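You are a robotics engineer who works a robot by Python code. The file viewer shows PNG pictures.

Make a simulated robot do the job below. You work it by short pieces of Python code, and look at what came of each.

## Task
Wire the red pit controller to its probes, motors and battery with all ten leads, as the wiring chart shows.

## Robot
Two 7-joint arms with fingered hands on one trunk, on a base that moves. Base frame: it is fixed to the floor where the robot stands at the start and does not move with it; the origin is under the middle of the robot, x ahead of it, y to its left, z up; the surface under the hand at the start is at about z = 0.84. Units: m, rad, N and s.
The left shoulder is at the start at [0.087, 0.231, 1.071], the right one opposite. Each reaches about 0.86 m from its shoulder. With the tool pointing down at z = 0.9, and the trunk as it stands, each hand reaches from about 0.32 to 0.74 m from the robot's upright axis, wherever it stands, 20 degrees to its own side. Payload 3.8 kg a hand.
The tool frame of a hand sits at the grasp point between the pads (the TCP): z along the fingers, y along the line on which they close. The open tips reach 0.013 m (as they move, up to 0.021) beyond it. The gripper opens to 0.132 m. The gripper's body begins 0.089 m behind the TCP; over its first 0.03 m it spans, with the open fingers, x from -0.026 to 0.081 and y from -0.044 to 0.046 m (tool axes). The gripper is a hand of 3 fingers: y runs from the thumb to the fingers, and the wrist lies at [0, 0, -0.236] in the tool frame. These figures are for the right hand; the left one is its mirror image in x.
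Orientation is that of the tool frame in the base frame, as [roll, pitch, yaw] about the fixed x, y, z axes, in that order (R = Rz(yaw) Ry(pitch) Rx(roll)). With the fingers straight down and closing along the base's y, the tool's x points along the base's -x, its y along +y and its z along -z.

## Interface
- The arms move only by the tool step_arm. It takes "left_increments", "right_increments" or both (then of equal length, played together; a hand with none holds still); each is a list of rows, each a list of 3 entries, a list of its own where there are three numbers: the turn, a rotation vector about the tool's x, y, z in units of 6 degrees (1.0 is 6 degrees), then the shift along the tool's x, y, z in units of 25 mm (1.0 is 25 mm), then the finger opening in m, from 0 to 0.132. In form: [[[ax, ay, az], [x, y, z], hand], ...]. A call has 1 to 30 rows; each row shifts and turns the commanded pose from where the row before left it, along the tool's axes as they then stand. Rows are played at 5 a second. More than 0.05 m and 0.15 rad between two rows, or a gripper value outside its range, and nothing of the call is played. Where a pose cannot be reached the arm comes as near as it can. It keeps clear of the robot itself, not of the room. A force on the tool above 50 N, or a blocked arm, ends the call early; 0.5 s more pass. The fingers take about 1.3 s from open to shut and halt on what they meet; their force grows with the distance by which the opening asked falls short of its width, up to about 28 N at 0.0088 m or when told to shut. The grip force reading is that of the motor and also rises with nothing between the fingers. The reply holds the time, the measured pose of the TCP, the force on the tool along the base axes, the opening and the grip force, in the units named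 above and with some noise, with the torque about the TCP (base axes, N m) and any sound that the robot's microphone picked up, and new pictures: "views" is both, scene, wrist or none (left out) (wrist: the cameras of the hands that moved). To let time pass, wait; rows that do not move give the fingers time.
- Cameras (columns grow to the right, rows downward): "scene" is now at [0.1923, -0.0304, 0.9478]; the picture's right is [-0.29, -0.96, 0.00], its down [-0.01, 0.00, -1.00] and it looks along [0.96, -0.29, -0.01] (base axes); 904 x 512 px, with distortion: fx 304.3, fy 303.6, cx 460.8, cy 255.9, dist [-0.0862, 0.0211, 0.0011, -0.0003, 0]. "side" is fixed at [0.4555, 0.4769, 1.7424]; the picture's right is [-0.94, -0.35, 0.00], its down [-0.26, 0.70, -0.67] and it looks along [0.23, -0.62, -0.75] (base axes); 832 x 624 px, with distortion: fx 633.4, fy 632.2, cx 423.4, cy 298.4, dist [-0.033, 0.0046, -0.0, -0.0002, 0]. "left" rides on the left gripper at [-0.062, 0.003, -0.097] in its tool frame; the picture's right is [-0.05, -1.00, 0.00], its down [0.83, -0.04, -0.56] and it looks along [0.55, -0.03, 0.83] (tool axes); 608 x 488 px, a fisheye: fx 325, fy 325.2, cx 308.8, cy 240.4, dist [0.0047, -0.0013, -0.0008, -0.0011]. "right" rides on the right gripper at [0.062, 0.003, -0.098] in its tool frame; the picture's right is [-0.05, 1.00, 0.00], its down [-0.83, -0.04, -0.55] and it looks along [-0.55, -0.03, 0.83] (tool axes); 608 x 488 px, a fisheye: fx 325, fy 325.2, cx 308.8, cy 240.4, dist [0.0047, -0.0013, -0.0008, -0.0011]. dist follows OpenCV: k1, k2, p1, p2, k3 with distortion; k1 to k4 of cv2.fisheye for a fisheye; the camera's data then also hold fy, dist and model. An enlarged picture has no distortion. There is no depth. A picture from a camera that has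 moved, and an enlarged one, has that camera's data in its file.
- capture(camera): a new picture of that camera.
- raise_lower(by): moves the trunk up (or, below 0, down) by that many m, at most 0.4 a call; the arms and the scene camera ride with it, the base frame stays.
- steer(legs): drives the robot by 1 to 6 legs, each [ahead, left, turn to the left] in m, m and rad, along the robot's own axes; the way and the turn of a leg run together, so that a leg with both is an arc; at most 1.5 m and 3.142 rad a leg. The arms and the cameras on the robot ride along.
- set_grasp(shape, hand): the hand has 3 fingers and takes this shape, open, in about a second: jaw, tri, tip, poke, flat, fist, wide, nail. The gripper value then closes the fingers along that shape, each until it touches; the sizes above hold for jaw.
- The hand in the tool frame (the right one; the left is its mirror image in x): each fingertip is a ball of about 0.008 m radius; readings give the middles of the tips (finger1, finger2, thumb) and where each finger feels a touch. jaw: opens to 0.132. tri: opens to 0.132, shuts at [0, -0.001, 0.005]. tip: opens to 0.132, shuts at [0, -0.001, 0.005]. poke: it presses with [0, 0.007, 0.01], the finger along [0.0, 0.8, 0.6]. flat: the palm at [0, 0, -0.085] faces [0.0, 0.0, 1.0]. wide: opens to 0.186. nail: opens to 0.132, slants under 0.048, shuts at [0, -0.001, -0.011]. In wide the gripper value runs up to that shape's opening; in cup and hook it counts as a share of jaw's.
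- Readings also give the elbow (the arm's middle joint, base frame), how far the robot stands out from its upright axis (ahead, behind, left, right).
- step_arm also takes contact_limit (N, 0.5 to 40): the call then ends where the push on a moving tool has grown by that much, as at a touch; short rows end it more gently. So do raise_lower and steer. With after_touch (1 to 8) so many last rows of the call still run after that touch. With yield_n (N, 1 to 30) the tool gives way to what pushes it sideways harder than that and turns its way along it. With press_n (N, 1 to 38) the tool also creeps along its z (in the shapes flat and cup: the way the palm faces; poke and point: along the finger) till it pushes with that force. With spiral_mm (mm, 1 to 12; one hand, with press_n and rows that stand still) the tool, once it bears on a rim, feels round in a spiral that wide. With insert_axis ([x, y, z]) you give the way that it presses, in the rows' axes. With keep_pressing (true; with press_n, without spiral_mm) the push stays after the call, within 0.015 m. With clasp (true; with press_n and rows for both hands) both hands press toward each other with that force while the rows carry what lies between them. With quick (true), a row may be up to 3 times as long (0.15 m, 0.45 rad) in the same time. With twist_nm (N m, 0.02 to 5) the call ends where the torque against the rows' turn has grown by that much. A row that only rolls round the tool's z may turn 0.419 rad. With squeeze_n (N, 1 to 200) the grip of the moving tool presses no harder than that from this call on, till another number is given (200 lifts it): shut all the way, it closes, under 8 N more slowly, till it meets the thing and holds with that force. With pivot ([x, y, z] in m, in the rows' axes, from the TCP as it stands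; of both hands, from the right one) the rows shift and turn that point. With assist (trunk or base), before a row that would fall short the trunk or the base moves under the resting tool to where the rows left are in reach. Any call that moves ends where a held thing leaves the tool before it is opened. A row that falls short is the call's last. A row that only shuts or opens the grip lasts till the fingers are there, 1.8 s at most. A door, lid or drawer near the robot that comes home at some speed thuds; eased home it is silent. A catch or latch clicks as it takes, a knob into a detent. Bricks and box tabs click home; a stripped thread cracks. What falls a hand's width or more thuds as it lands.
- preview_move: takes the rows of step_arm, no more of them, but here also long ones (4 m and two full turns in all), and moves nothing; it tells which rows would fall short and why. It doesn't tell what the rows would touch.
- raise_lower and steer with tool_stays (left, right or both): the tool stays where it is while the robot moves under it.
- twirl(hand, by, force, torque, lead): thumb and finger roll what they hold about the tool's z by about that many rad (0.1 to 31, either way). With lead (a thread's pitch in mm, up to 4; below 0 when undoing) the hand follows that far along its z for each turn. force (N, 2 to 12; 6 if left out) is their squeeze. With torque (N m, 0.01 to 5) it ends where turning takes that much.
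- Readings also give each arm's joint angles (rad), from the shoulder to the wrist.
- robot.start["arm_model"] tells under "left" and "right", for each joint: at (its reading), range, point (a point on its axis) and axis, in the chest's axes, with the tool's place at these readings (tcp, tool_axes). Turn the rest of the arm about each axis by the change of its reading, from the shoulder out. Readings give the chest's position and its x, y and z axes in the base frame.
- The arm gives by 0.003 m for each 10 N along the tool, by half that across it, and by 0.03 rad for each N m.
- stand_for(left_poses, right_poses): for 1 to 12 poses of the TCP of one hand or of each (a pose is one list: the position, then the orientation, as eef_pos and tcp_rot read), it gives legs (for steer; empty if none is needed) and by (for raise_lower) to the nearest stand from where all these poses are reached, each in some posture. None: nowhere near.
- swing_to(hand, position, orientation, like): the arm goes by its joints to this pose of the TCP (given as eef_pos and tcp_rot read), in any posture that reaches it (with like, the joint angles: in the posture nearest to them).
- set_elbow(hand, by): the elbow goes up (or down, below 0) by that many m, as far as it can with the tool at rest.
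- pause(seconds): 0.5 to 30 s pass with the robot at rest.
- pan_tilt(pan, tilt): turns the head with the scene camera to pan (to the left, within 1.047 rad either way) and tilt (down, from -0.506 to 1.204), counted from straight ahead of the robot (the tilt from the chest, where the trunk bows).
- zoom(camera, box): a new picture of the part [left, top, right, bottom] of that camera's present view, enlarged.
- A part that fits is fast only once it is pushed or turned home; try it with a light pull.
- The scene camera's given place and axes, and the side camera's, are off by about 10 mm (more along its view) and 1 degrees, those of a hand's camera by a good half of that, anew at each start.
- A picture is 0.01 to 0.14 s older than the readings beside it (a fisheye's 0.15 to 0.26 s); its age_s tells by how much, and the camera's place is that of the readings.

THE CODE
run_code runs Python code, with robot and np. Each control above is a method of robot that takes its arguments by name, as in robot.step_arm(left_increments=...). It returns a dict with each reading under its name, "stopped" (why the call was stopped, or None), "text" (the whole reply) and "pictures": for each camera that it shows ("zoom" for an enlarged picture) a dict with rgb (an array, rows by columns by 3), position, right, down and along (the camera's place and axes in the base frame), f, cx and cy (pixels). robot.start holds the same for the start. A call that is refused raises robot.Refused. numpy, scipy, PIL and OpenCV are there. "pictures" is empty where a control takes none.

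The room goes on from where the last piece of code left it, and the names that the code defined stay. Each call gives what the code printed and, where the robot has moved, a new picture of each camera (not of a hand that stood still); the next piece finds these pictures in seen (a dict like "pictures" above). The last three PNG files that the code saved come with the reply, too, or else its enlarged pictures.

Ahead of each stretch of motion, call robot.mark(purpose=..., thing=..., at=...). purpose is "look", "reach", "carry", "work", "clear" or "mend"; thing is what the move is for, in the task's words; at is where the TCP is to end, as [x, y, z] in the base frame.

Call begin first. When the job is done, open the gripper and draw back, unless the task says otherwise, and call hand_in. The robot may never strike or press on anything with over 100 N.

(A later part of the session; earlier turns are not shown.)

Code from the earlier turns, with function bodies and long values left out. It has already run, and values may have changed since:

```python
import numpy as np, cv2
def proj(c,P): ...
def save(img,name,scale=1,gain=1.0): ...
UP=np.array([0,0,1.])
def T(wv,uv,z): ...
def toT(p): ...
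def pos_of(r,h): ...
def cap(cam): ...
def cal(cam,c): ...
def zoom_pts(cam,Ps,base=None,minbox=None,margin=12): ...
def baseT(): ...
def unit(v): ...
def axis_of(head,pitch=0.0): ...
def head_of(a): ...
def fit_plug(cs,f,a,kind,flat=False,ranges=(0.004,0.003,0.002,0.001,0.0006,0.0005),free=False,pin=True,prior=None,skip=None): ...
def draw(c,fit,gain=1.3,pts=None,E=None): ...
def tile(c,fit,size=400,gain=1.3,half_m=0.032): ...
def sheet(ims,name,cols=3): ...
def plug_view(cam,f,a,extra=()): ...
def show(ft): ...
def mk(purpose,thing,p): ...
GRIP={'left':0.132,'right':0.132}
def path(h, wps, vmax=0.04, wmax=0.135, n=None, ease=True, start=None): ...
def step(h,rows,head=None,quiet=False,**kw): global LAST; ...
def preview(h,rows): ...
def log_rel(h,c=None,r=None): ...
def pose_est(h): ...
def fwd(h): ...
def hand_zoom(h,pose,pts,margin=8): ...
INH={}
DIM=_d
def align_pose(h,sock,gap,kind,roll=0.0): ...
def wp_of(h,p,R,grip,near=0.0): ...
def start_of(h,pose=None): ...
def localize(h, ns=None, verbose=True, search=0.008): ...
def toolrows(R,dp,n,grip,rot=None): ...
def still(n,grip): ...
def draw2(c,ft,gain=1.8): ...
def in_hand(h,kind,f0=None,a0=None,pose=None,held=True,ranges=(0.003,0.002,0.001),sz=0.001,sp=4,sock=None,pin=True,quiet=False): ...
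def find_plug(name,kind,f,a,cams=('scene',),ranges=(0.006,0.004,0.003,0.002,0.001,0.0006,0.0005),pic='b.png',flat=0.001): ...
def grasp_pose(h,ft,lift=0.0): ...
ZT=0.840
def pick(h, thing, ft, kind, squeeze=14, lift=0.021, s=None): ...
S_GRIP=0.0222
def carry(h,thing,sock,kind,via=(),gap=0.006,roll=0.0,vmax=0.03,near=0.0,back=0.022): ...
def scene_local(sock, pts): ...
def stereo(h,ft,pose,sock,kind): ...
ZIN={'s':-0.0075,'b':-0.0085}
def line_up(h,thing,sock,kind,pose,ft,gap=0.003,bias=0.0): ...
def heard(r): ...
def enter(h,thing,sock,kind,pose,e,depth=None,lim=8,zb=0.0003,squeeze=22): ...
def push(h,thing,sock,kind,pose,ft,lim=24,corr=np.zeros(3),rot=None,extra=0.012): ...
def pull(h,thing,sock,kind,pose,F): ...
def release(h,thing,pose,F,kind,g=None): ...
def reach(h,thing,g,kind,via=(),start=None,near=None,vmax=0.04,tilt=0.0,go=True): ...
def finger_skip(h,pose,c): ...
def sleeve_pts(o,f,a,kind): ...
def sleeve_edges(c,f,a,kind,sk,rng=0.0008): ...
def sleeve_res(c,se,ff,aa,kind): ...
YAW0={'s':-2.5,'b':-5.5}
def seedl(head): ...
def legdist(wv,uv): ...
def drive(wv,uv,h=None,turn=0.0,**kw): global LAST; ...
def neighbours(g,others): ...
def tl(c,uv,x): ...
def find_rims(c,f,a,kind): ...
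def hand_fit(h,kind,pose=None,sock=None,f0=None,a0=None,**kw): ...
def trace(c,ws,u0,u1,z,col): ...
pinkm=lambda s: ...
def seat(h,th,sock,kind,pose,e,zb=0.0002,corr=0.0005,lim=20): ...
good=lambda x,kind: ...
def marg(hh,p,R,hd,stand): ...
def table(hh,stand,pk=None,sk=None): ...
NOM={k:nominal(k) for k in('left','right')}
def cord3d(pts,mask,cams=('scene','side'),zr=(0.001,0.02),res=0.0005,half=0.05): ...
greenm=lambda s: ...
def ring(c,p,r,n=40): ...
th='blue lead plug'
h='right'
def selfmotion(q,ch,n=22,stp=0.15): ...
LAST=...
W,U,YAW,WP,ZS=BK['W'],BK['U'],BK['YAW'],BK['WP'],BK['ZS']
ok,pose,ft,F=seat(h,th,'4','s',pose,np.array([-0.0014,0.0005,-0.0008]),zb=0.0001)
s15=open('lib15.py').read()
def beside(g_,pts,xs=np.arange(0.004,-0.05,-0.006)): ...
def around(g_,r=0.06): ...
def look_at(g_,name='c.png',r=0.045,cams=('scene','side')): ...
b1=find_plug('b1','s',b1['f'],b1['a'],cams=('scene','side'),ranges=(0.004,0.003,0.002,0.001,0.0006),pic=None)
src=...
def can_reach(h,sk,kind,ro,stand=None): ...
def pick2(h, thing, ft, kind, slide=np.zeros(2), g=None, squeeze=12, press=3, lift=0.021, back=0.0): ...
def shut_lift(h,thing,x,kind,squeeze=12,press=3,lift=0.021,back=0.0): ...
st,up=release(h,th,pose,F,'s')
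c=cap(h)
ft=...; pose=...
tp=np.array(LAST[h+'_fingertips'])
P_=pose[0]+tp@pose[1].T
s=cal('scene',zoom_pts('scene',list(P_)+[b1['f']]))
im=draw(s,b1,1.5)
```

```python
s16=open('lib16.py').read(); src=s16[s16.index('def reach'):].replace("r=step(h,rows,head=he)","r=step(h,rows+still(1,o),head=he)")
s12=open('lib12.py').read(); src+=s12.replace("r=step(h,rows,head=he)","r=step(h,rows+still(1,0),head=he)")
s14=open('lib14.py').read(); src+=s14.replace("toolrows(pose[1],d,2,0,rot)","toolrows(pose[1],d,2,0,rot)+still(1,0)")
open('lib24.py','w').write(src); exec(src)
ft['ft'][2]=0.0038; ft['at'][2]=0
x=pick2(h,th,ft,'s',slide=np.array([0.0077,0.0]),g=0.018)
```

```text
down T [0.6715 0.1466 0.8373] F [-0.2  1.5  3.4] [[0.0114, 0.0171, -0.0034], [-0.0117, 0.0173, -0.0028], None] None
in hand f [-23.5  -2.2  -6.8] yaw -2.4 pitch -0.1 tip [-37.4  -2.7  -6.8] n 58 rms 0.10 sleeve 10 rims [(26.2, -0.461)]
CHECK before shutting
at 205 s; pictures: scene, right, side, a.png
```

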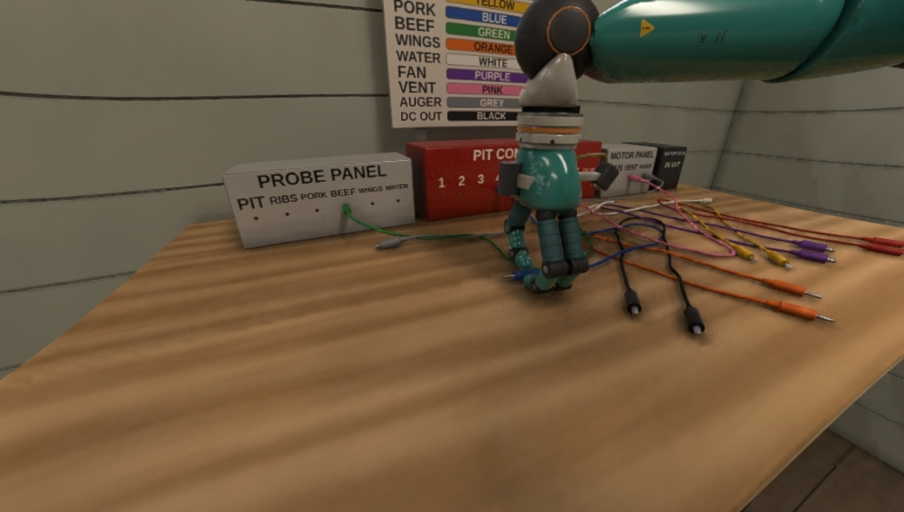

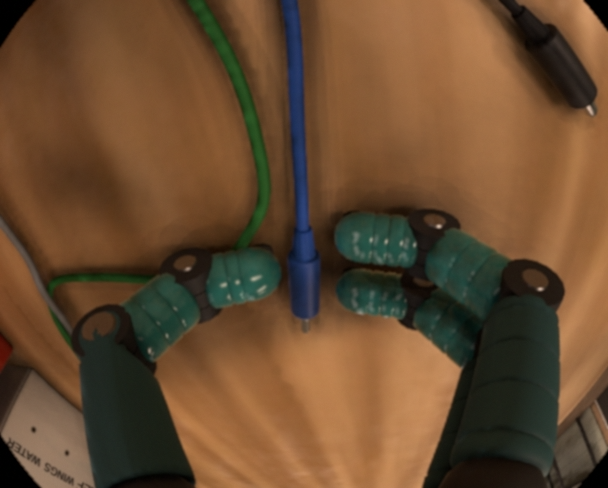

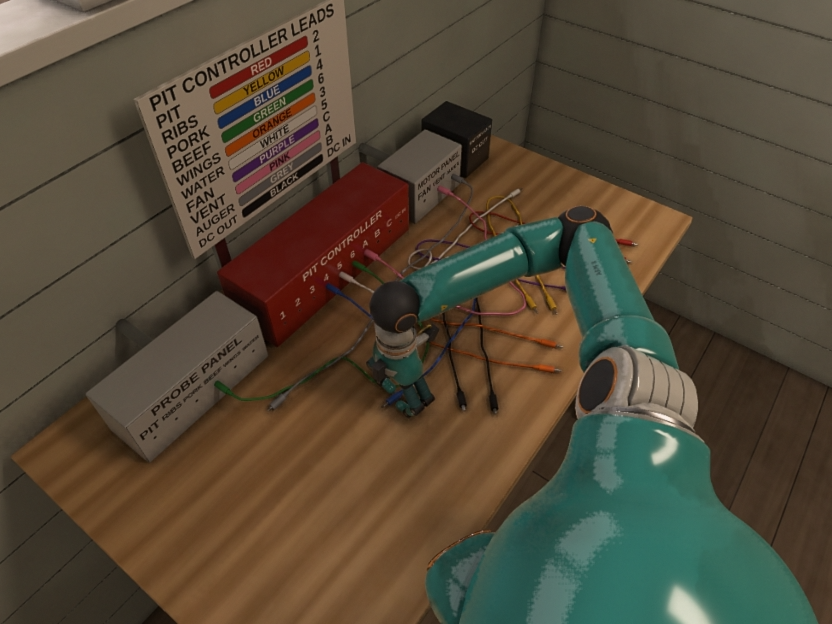

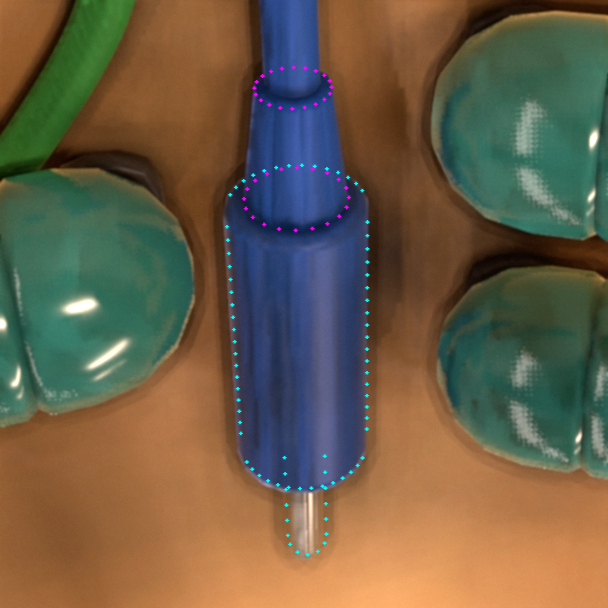

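```python
x=hand_fit(h,'s',f0=np.array([-0.0222,-0.002,-0.009]),a0=unit([-1,-0.042,0]),sz=0.003)
if x['ft'][2]<-0.0078: x=shut_lift(h,th,x,'s')
```

```text
in hand f [-21.4  -2.3  -8.8] yaw -2.8 pitch -0.9 n 54 rms 0.03
shut: width 0.0047 gf 12.0 [[0.011, 0.0027, -0.011], [-0.0109, 0.0028, -0.0107], [-0.0003, -0.0072, -0.011]]
lifted: width 0.004 gf 11.9 F [0.4 0.4 1. ]
in hand f [-24.1  -2.9  -7.1] yaw -3.5 pitch -0.3 n 29 rms 0.04
at 207 s; pictures: scene, right, side, a.png
```

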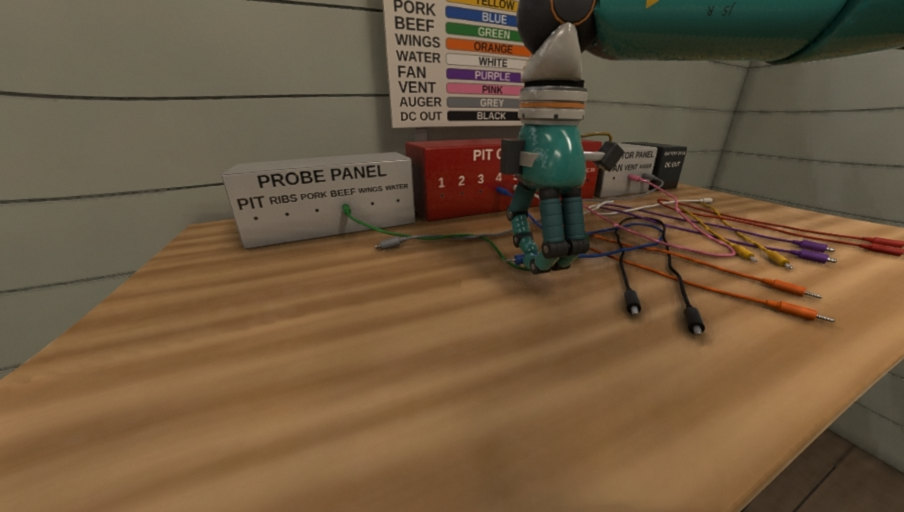

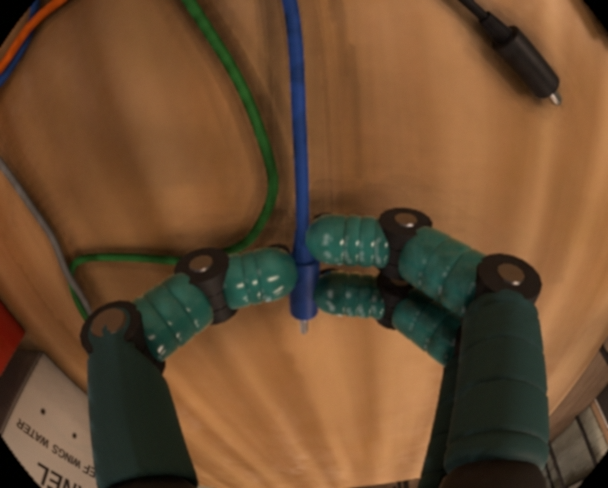

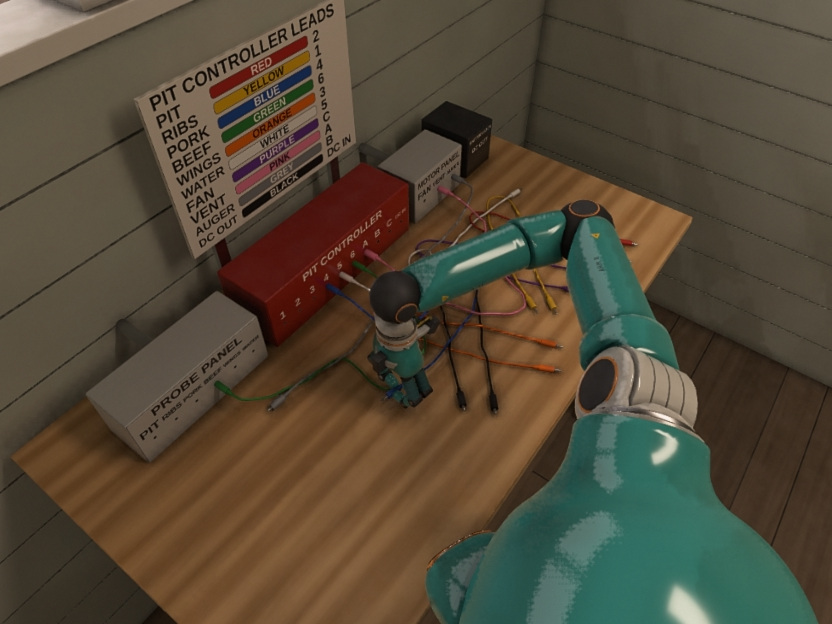

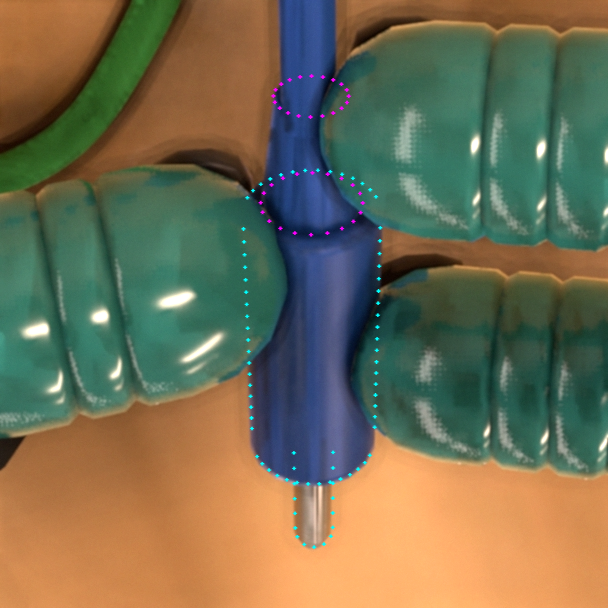

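```python
p_,R_=align_pose(h,'PORK',0.006,'s',-10); e_=wp_of(h,p_,R_,0.0)
out=carry(h,th,'PORK','s',via=[(T(0.68,0.20,0.90),72,0,0.0),(T(0.73,0.32,0.915),38,0,0.0,e_[4]*0.5),(T(0.80,0.362,0.903),10,0,0.0,e_[4])],roll=-10,vmax=0.026)
if out: pose,ft,e=out; dv=stereo(h,ft,pose,'PORK','s')
```

```text
16 every row is in reach | sim (np.float64(0.0), np.float64(0.33))
t=210.7 right T=[0.8648 0.3654 0.8779] head 3.5 tilt -0.1 roll [ 9.9 -0.   0. ] F(w,u,z)=[-0.2  0.2 -0.6] width 0.0041 gf 11.9 q=[ 1.61  0.55 -1.13  0.92 -1.86  1.7   2.42] stop=None
   > right_touch: [[0.0109, 0.0023, -0.0089], [-0.0112, 0.0031, -0.0093], [0.0004, -0.0059, -0.0115]]
   > right joints allow a turn about the tool's z of: [0.524, -5.411]
   > stops so far: 1
localize ['RIBS', 'PORK', 'WATER', '1'] shift [0.5 1.  0.3] res 0.1
in hand f [-22.7  -2.7  -8.5] yaw -3.7 pitch 0.1 tip [-36.5  -3.6  -8.5] n 27 rms 0.05 sleeve 5 rims [(26.0, -0.542), (36.2, -0.023)]
tip - socket (w,u,z) mm [-8.2  1.6  1.6] face gap 22.1 head -0.1 pitch 0.6
scene off [-2.4 -0.5] depth along the hand camera ray (mm): [-1.1 -1.2 -1.  -1.1 -0.8]
at 211 s; pictures: scene, right, side, a.png, b.png
```

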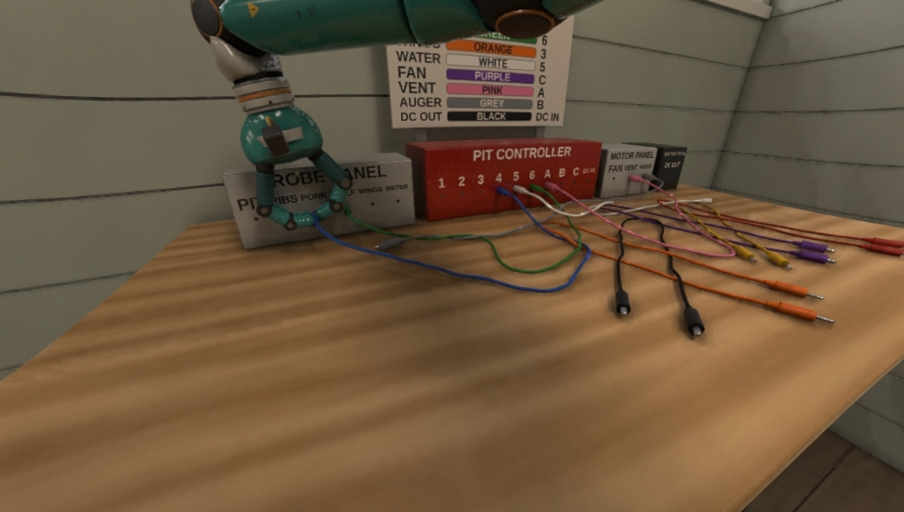

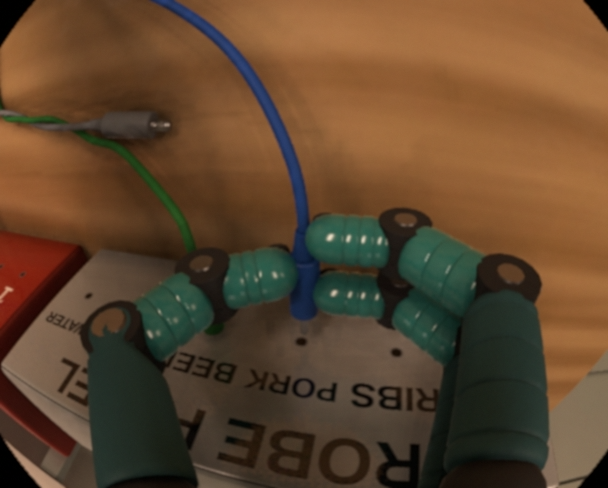

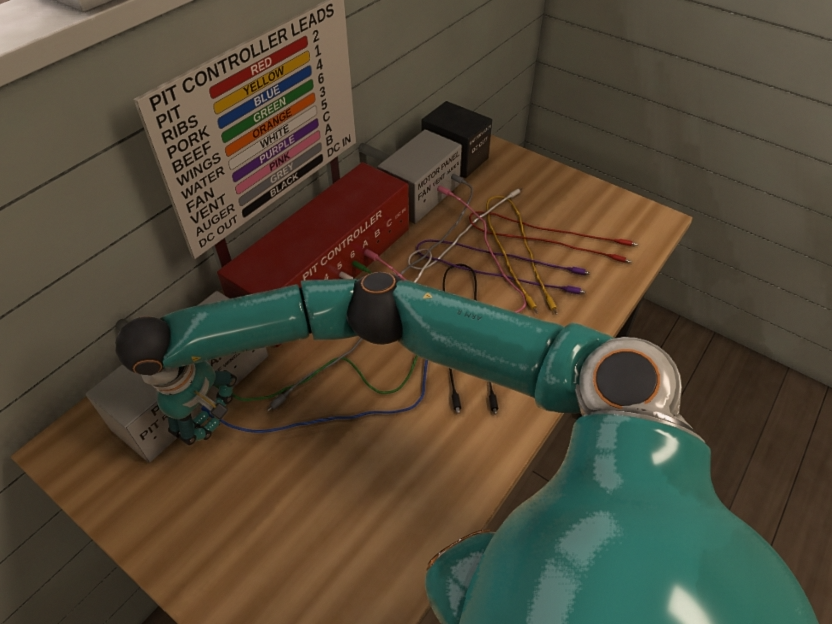

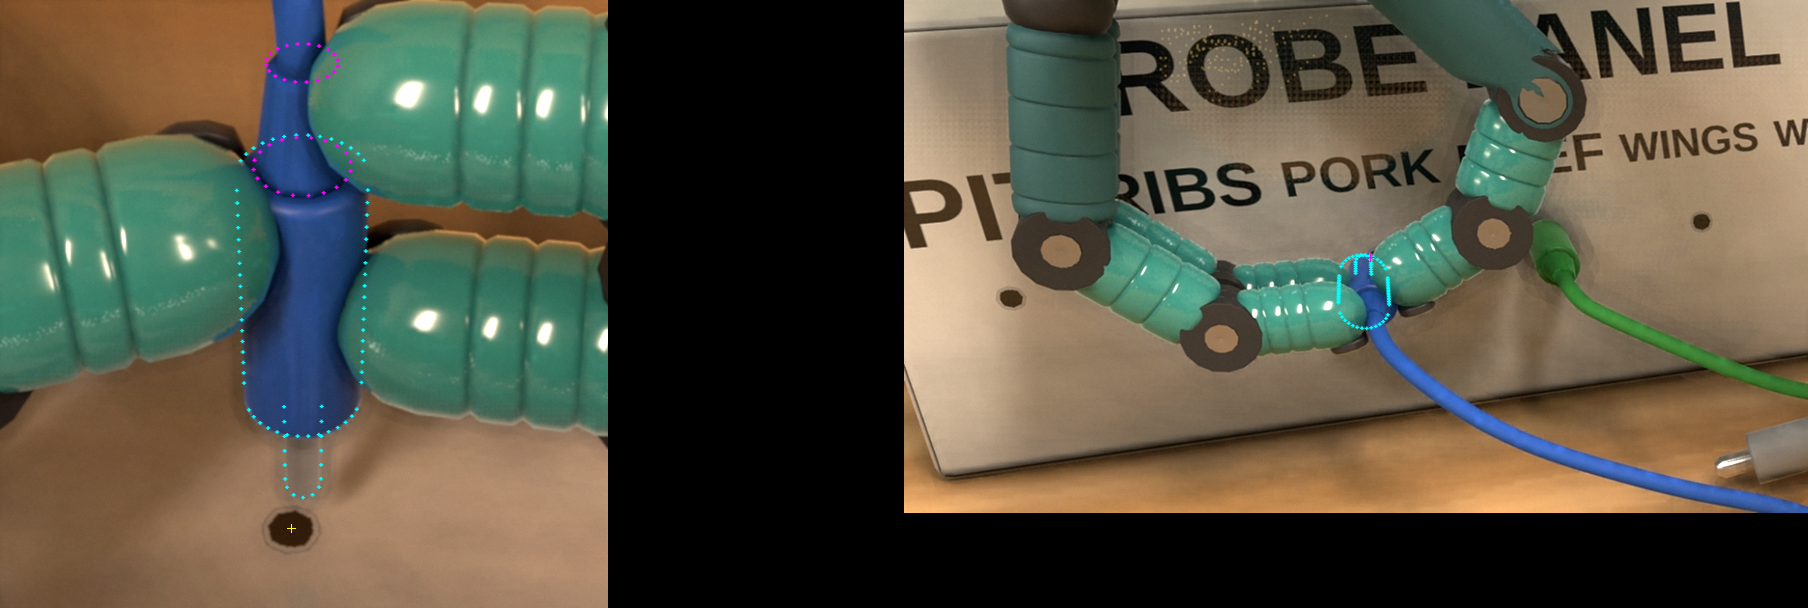

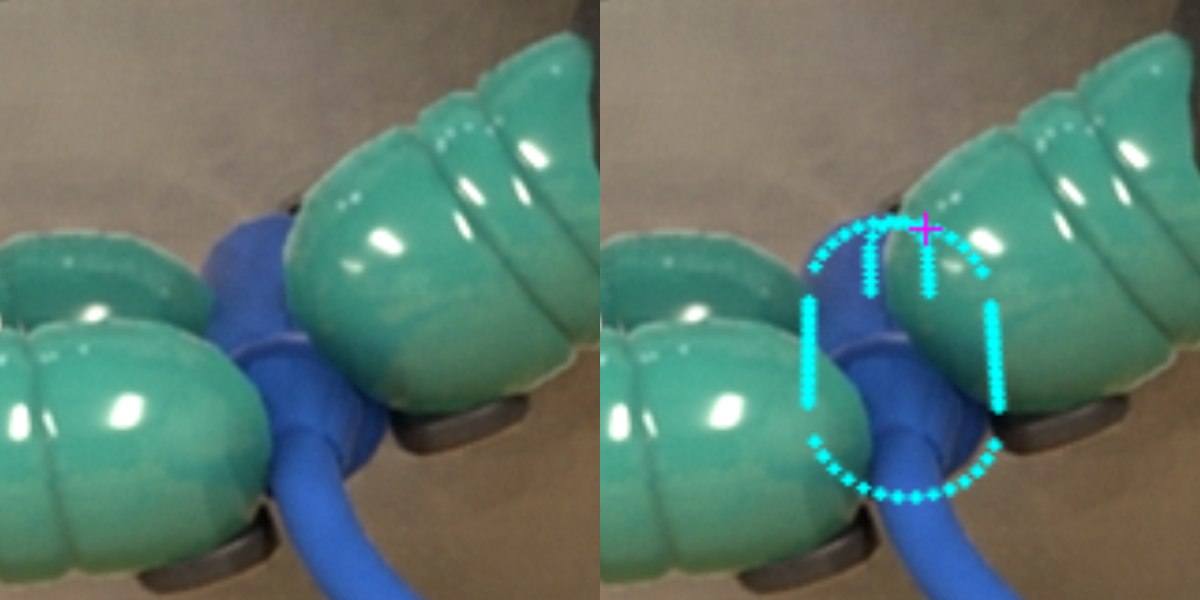

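```python
pose,ft,e=line_up(h,th,'PORK','s',pose,ft,gap=0.003,bias=-0.0002); dv=stereo(h,ft,pose,'PORK','s')
if dv is not None and np.linalg.norm(dv)<0.002: e=e+0.6*toT(dv)
print(e)
if np.hypot(e[1],e[2])<0.0014: ok,pose,ft,F=seat(h,th,'PORK','s',pose,e)
```

```text
localize ['RIBS', 'WATER', '1'] shift [1.9 1.2 0.6] res 0.0
in hand f [-23.1  -2.8  -8.2] yaw -3.7 pitch 0.6 tip [-36.9  -3.7  -8.3] n 27 rms 0.05 sleeve 5 rims [(26.0, -0.513), (36.15, -0.021)]
tip - socket (w,u,z) mm [-0.4 -0.6 -0.3] face gap 14.3 head -0.1 pitch 1.1
scene off [-2.3 -0.6] depth along the hand camera ray (mm): [-0.8 -0.6 -1.1 -0.9]
[-0.0007 -0.0006 -0.    ]
entered: F [-2.8 -1.2 -0.4] tq [-0.01 -0.01  0.  ] gf 22.1 [] 
localize ['WINGS', 'WATER', '1'] shift [ 2.2  1.1 -0.3] res 0.1
in hand f [-22.6  -2.6  -7.9] yaw -3.8 pitch 0.2 tip [-36.5  -3.5  -8. ] n 14 rms 0.11 sleeve 5 rims [(26.1, -0.539), (36.15, -0.014)]
tip - socket (w,u,z) mm [6.3 0.2 0.1] face gap 7.5 head -0.2 pitch 0.7
pushed: F [-7.  -2.2  1.8] tq [-0.   -0.14 -0.02] gf 22.0 ['heard: snap'] stopped in row 9 (right hand): the force on the tool changed [[0.009, 0.0016, -0.0068], [-0.0113, 0.0015, -0.0096], [-0.0019, -0.0055, -0.0074]]
localize ['WINGS', 'WATER'] shift [ 2.4  0.9 -0.9] res 0.0
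in hand f [-20.7  -3.5  -7.8] yaw -11.5 pitch -2.0 tip [-34.3  -6.3  -7.3] n 14 rms 0.05 sleeve 0 rims [(25.6, -0.188)]
tip - socket (w,u,z) mm [13.  -2.  -0.1] face gap 0.7 head -8.3 pitch -0.5
pull F [ 4.6 -1.2  0. ] gap 0.7 []
HOLDS
at 218 s; pictures: scene, right, side, b.png, a.png
```

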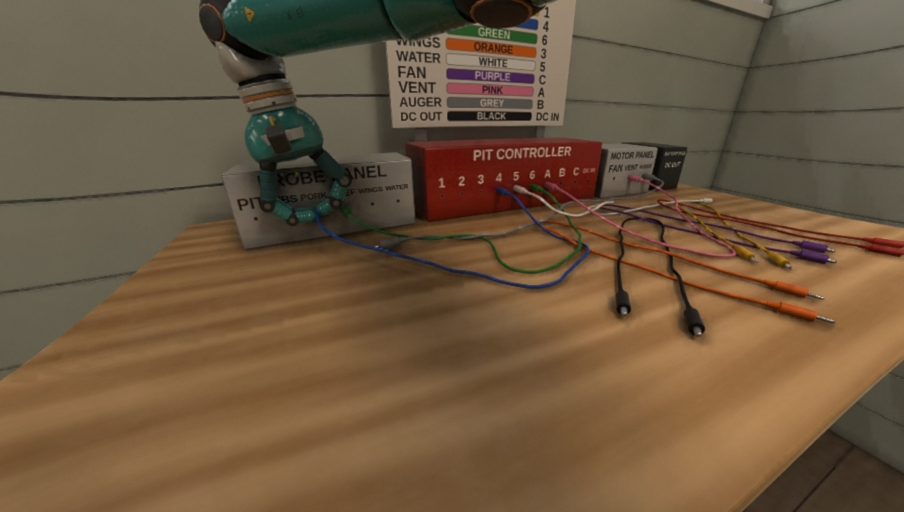

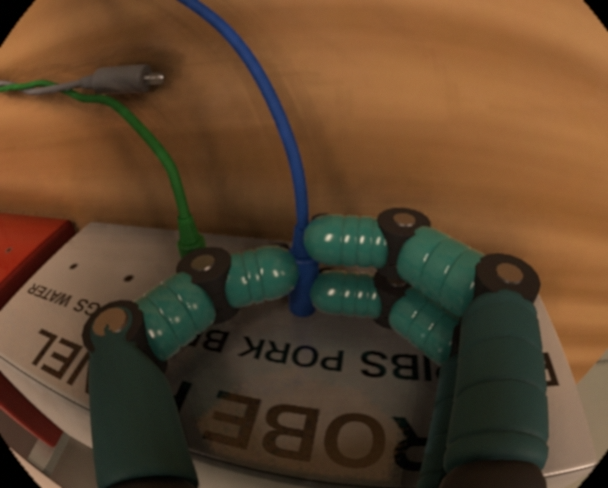

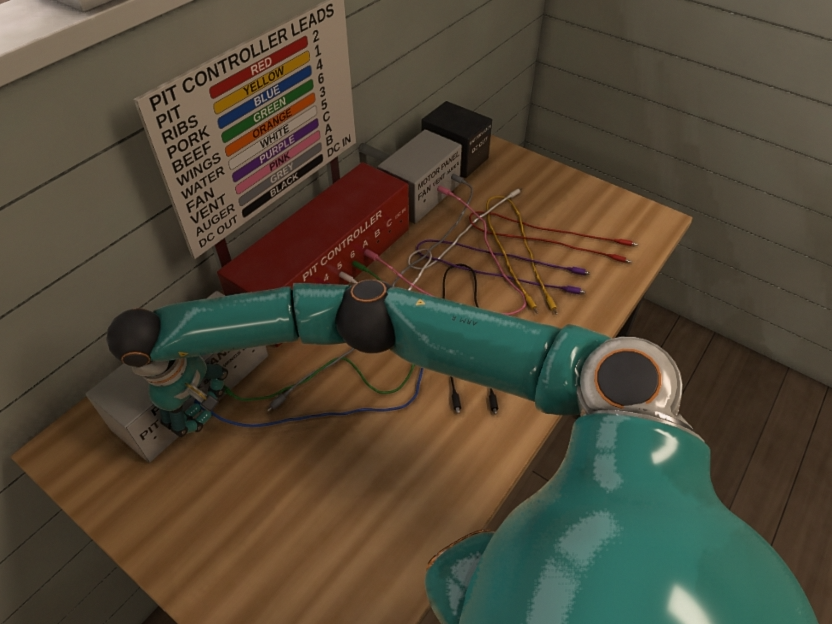

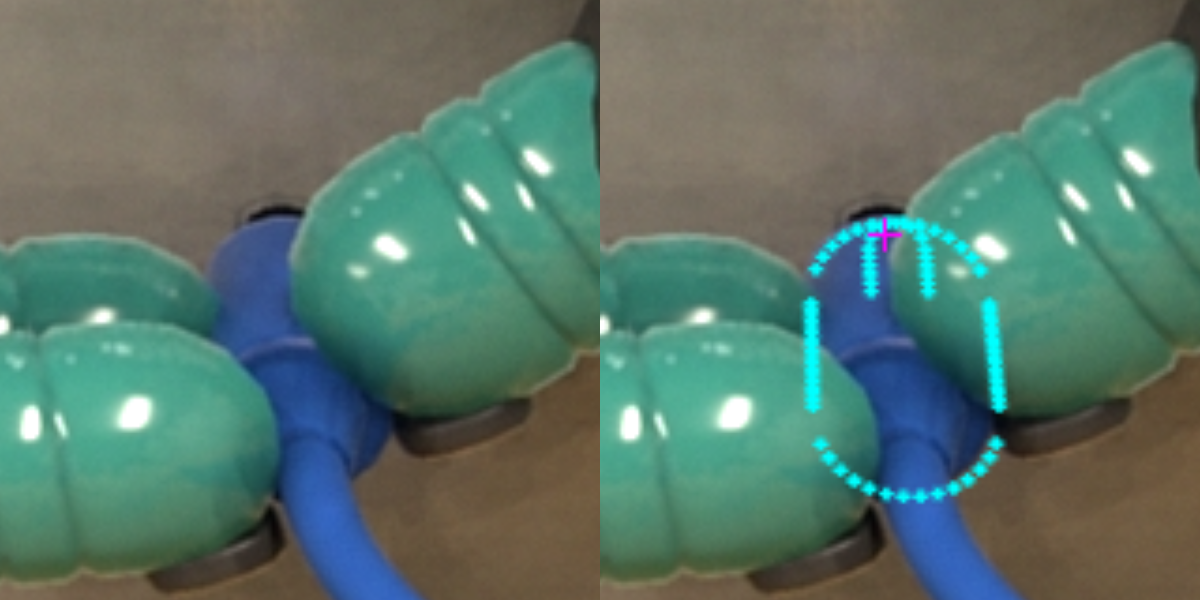

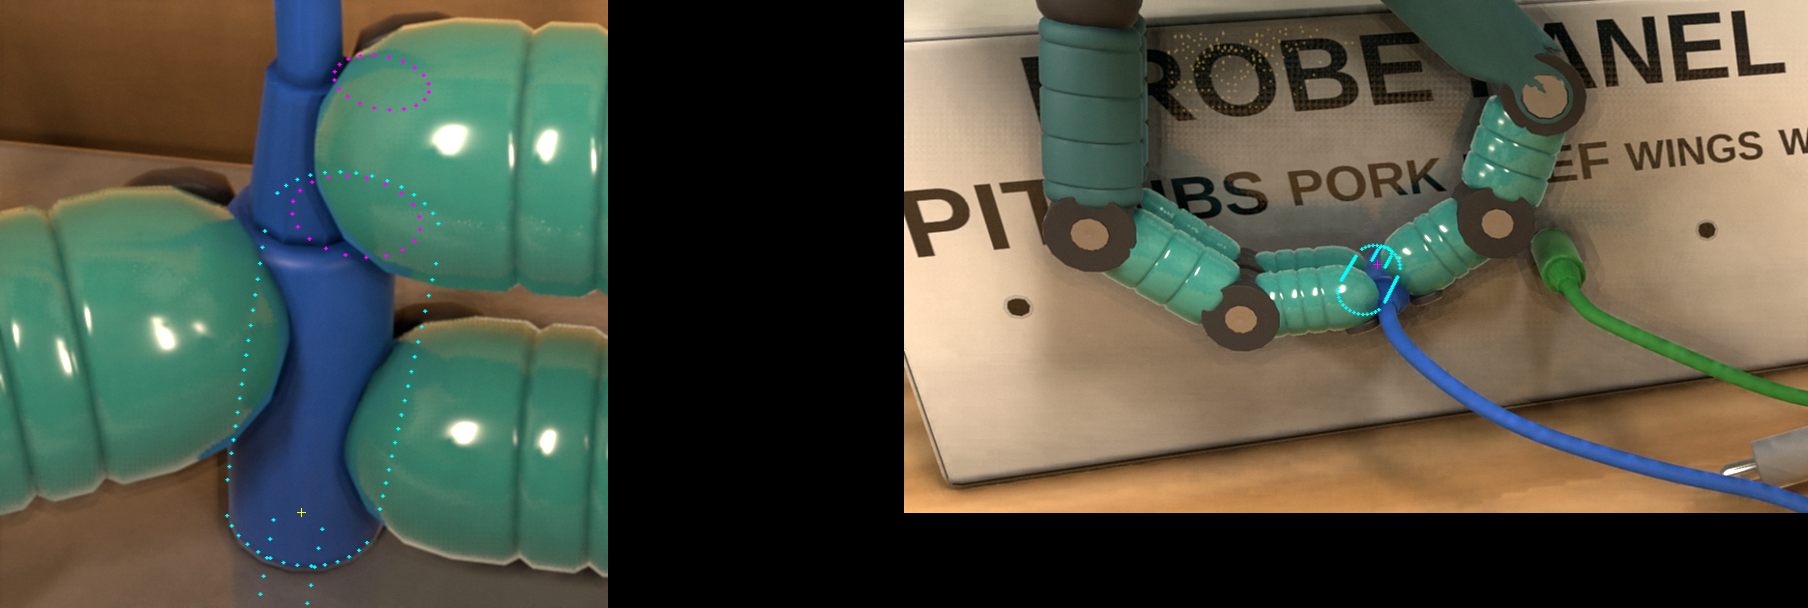

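```python
src=open('lib24.py').read().replace("rows+still(1,0),head=he","rows+still(3,0),head=he"); open('lib24.py','w').write(src); exec(src)
gy=find_plug('gy','b',T(0.828,0.29,ZT+0.0065),axis_of(95),cams=('scene','side'),ranges=(0.008,0.006,0.004,0.003,0.002,0.001,0.0006),pic='a.png')
beside(gy,cord3d(around(gy),greenm))
bluem=lambda s:(s[:,2]>s[:,0]*1.4)&(s[:,2]>s[:,1]*1.3)
beside(gy,cord3d(around(gy),bluem,zr=(0.001,0.03))); look_at(gy)
z=hand_zoom(h,pose_est(h),around(gy,0.04)); save(draw(z,gy,1.6),'b.png')
print([(ro,can_reach(h,'B','b',ro)) for ro in(12,15)],can_reach(h,'B','b',15,(0.234,0.373,22)),can_reach(h,'B','b',15,(0.26,0.32,15)))
```

```text
gy f(T)=[0.8256 0.2869 0.8466] head 88.1 pitch -0.0 n=88 rms=0.05
left   [x-32 y0 z18] [x-38 y1 z16] [x-44 y1 z14]
right  [x-8 y-11 z19] [x-14 y-7 z19] [x-20 y-5 z18] [x-26 y-4 z17] [x-32 y-4 z15] [x-38 y-3 z13] [x-44 y-1 z13]
left   [x4 y47 z20] [x-2 y52 z18] [x-8 y55 z16] [x-14 y58 z13] [x-20 y59 z10]
right 
[(12, None), (15, None)] (np.float64(0.33), array([ 1.29,  1.38, -1.55,  0.36, -0.75,  1.49,  1.03])) (np.float64(0.69), array([ 1.42,  1.43, -1.51,  0.87, -0.93,  1.31,  1.36]))
at 218 s; pictures: a.png, c.png, b.png
```

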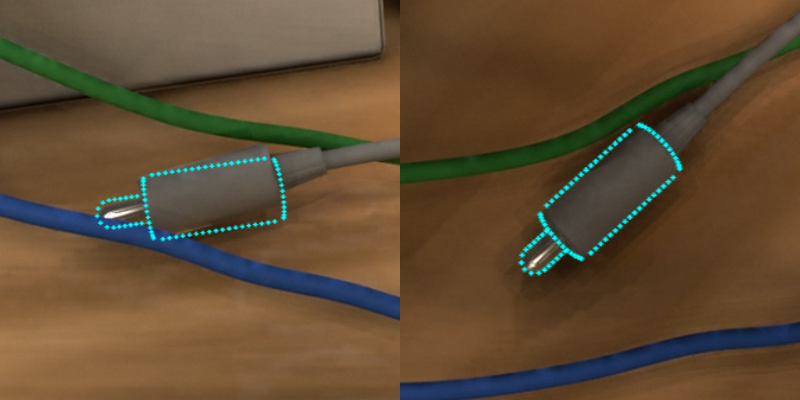

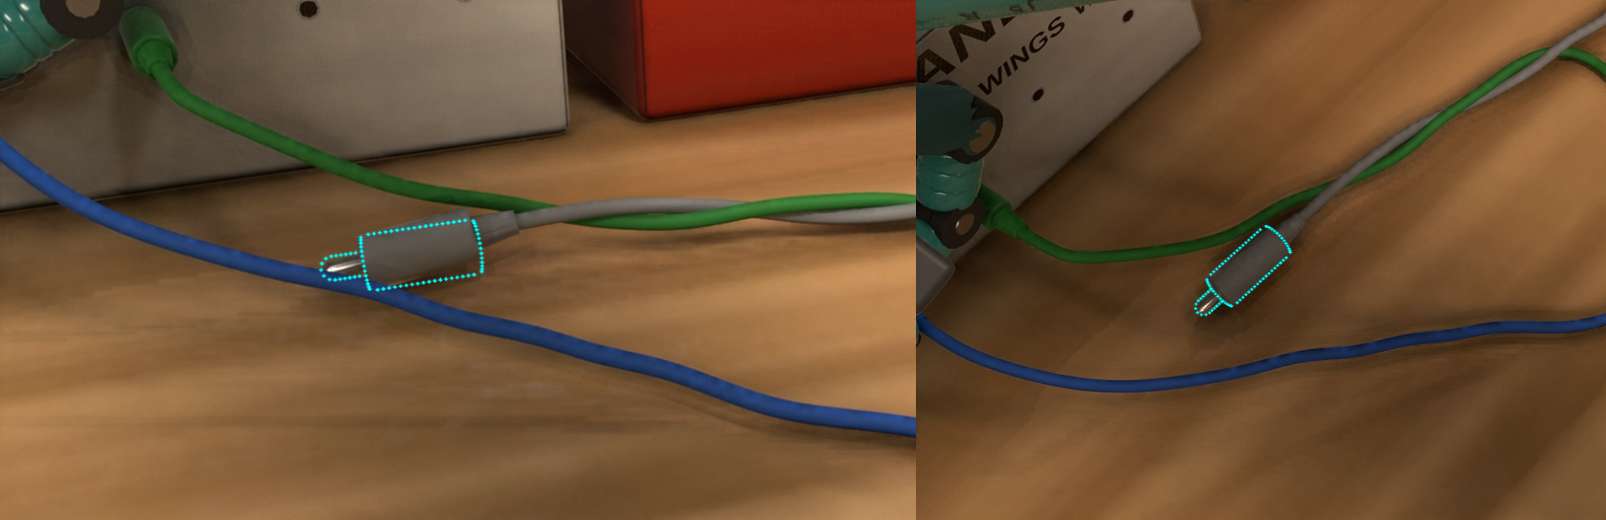

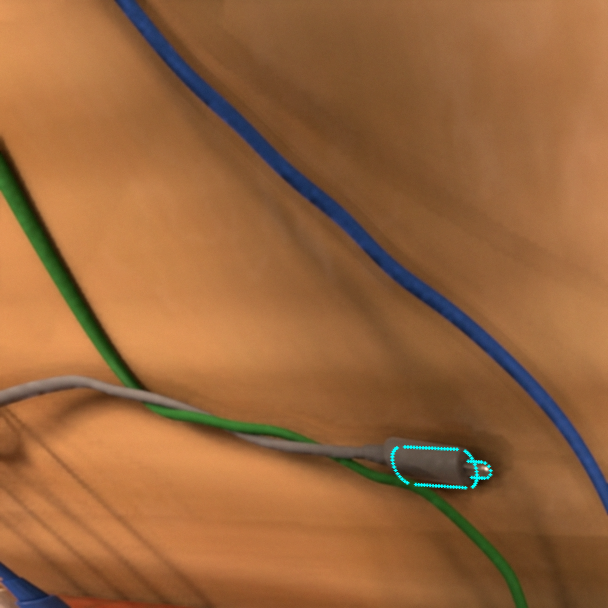

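```python
pose_=localize(h)[0]
cs=[scene_local('WINGS',around(gy,0.03))[0],plug_view('side',gy['f'],gy['a']),hand_zoom(h,pose_,around(gy,0.025))]
for sel in([0,2],[1,2],[0,1,2]):
    g3=fit_plug([cs[i] for i in sel],gy['f'],axis_of(88,-5),'b',ranges=(0.003,0.002,0.001,0.0006)); print(sel,show(g3))
g3=fit_plug([cs[0],cs[2]],gy['f'],axis_of(88,-5),'b',ranges=(0.003,0.002,0.001,0.0006))
sheet([tile(c,g3,420,1.5,0.04) for c in cs],'a.png')
def cord_from(cs,pts,mask,zr=(0.001,0.03),res=0.0005):
    P_=toT(np.array(pts)); A,B,C=np.meshgrid(np.arange(P_[:,0].min(),P_[:,0].max(),res),np.arange(P_[:,1].min(),P_[:,1].max(),res),np.arange(*zr,res)+ZT,indexing='ij'); Q=A.reshape(-1,1)*W+B.reshape(-1,1)*U+C.reshape(-1,1)*UP; ok=np.ones(len(Q),bool)
    for c in cs:
        uv=np.round(proj(c,Q)).astype(int); m=mask(c['rgb'].astype(float).reshape(-1,3)).reshape(c['rgb'].shape[:2]); ins=(uv[:,0]>=0)&(uv[:,0]<m.shape[1])&(uv[:,1]>=0)&(uv[:,1]<m.shape[0]); k=np.zeros(len(Q),bool); k[ins]=m[uv[ins,1],uv[ins,0]]; ok&=k
    return Q[ok]
cs2=[scene_local('WINGS',around(gy,0.05))[0],hand_zoom(h,pose_,around(gy,0.05))]
beside(g3,cord_from(cs2,around(gy,0.05),greenm),np.arange(0.012,-0.055,-0.005))
```

```text
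localize ['WINGS', 'WATER'] shift [ 2.7  1.8 -0.2] res 0.0
[0, 2] f(T)=[0.8278 0.2892 0.8461] head 82.2 pitch -10.8 n=124 rms=0.07
[1, 2] f(T)=[0.8279 0.2862 0.8427] head 81.8 pitch -10.2 n=121 rms=0.04
[0, 1, 2] f(T)=[0.8275 0.2873 0.8465] head 82.2 pitch -10.2 n=145 rms=0.06
left  
right  [x12 y-16 z28] [x7 y-13 z27] [x2 y-10 z26] [x-3 y-8 z24] [x-8 y-7 z22] [x-13 y-7 z20] [x-18 y-7 z19] [x-23 y-7 z17] [x-28 y-7 z16] [x-33 y-7 z14] [x-38 y-7 z13] [x-43 y-5 z13] [x-53 y-6 z8]
at 218 s; pictures: a.png
```

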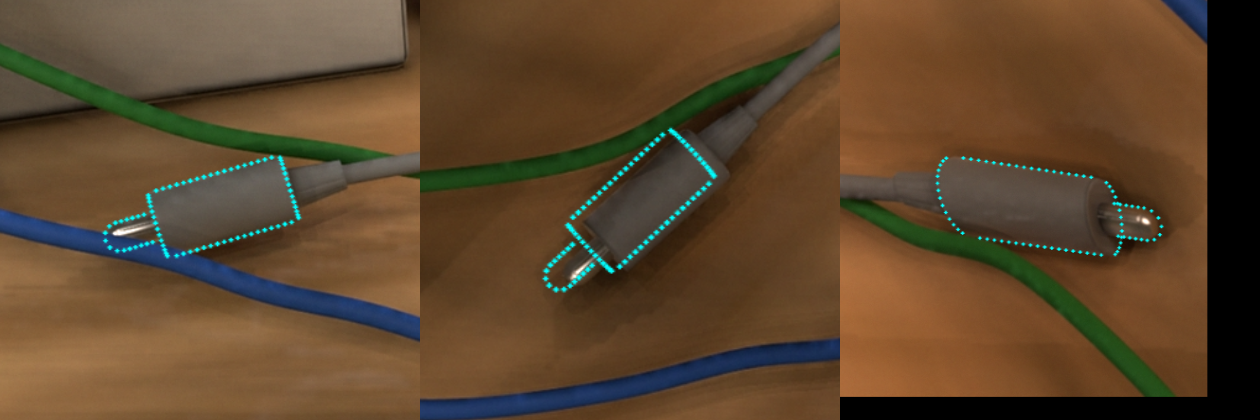

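```python
gy=g3; a=axis_of(82.2); l=np.cross(UP,a); f0=gy['f'].copy(); f0[2]=ZT
st,up=release(h,th,pose,F,'s'); th='grey lead plug'
def gp(x_,y_,zn): return f0+a*x_+l*y_+UP*(zn-0.003)
hd=87.5; g=0.018; mk('reach',th,gp(0.008,0,0.004))
rows,ps,he=path(h,[up,(T(0.835,0.345,0.915),30,0,g,st[4]*0.5),(gp(0.012,0.018,0.066),80,0,g),(gp(0.009,0.013,0.042),hd,0,g)],start=st,vmax=0.03)
pv=preview(h,rows); print(len(rows),pv[:60]); assert pv.startswith('every')
r=step(h,rows+still(2,g),head=he); log_rel(h)
pose=pose_est(h); z=hand_zoom(h,pose,around(gy,0.035)); save(draw(z,gy,1.6),'a.png')
cs2=[scene_local('WINGS',around(gy,0.05))[0],z]; G=cord_from(cs2,around(gy,0.04),greenm); print(len(G))
beside(gy,G,np.arange(0.017,-0.055,-0.005)); print((pose[0]-f0)@a,(pose[0]-f0)@l,pose[0][2]-ZT); save(draw(cs2[0],gy,1.5),'b.png')
```

```text
released, width 0.0157 [] None
13 every row is in reach
right fingertips at the last pose, as 
t=221.6 right T=[0.8177 0.3003 0.8775] head 87.3 tilt 0.2 roll [-0.1  0.   0. ] F(w,u,z)=[-0.3  0.1 -1.6] width 0.0177 gf 0.0 q=[ 1.44  0.93 -1.07  1.47 -1.71  1.58  1.1 ] stop=None
   > left_mean force: [-0.05, -0.63, 0.08]
   > right_mean force: [0.41, -0.04, 0.28]
   > right joints allow a turn about the tool's z of: [1.92, -4.014]
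   > stops so far: 1
6247
left  
right  [x12 y-12 z29] [x7 y-10 z28] [x2 y-9 z25] [x-3 y-7 z24] [x-8 y-6 z22] [x-13 y-6 z21] [x-18 y-5 z19] [x-23 y-5 z18] [x-28 y-6 z16] [x-33 y-6 z15] [x-38 y-6 z14] [x-43 y-5 z13] [x-53 y-4 z8]
0.009264420207849004 0.012196154416578668 0.03775559166292841
at 222 s; pictures: scene, right, side, a.png, b.png
```

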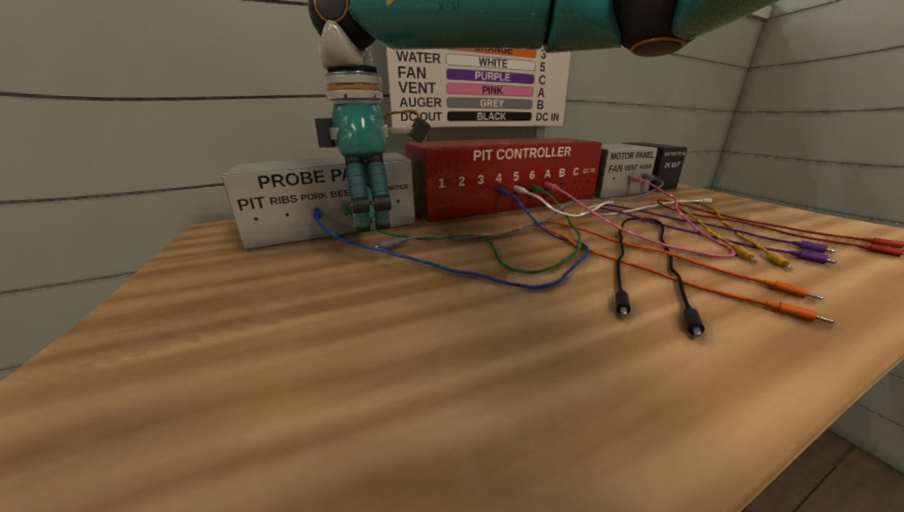

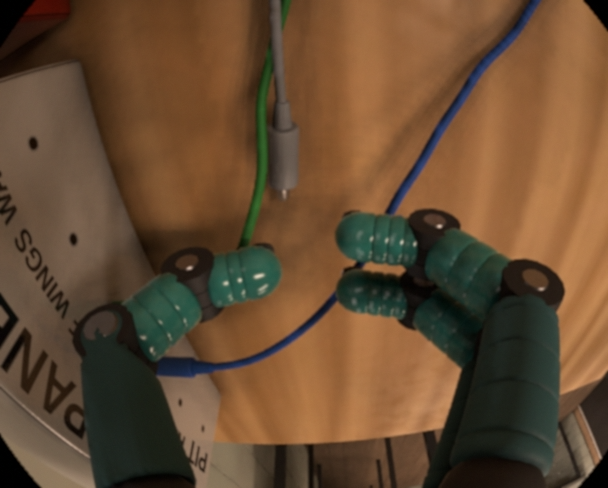

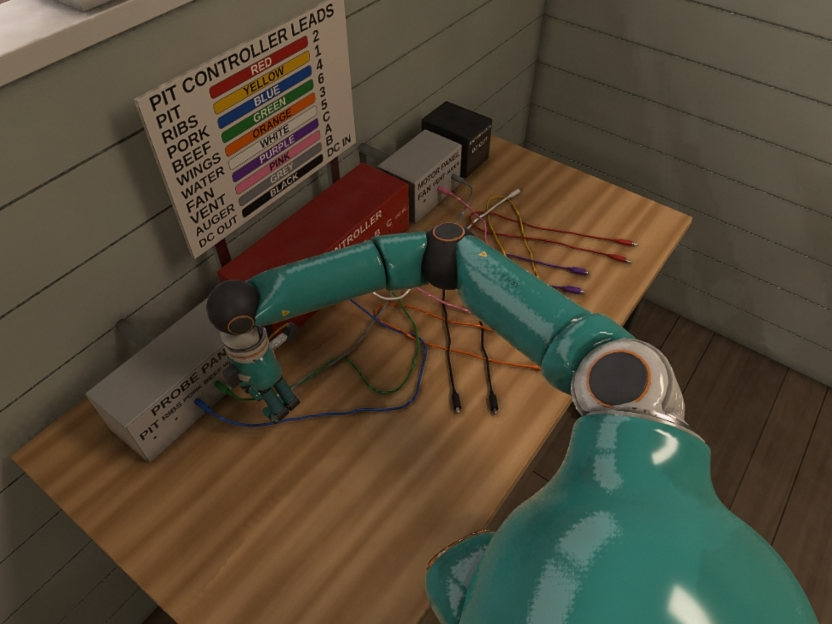

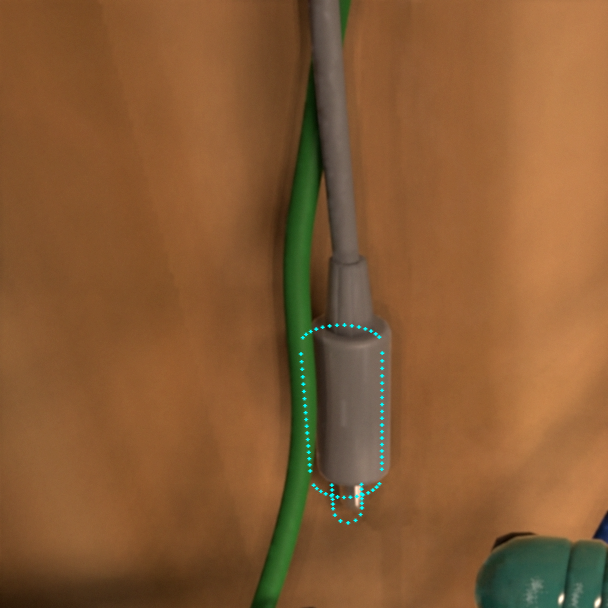

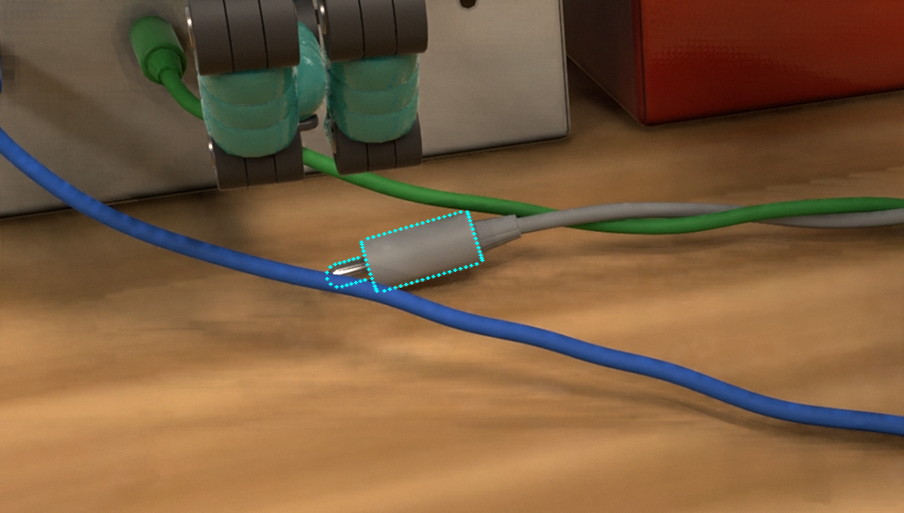

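```python
mk('reach',th,gp(-0.022,0.0015,0.004))
rows,ps,he=path(h,[(gp(0.010,0.0195,0.033),hd,0,g),(gp(0.010,0.019,0.021),hd,0,g),(gp(0.010,0.008,0.012),hd,0,g),(gp(0.008,0.001,0.004),hd,0,g)],start=start_of(h),vmax=0.008)
r=step(h,rows+still(1,g),head=he); print(len(rows))
pose=pose_est(h); ft=in_hand(h,'b',(gy['f']+l*0.0015-pose[0])@pose[1],gy['a']@pose[1],pose,held=True,sz=0.02,sp=10); print(show(ft)); save(draw2(ft['cs'][0],ft),'a.png')
save(draw(scene_local('WINGS',around(gy,0.05))[0],ft,1.5),'b.png')
```

```text
t=223.8 right T=[0.8289 0.2977 0.8443] head 87.7 tilt -0.0 roll [ 0.  0. -0.] F(w,u,z)=[0.2 1.2 5. ] width 0.0187 gf 0.1 q=[ 1.4   0.89 -1.09  1.38 -1.75  1.52  1.04] stop=None
   > right_touch: [-, -, [0.0055, -0.0141, -0.0044]]
   > right joints allow a turn about the tool's z of: [1.92, -4.014]
   > stops so far: 1
8
in hand f [ 24.1   3.1 -29.9] yaw -3.2 pitch -10.3 tip [ 14.1   2.6 -28.1] n 21 rms 0.01 sleeve 0 rims []
f(T)=[0.8243 0.274  0.8741] head 84.5 pitch -10.3 n=21 rms=0.01
at 224 s; pictures: scene, right, side, a.png, b.png
```

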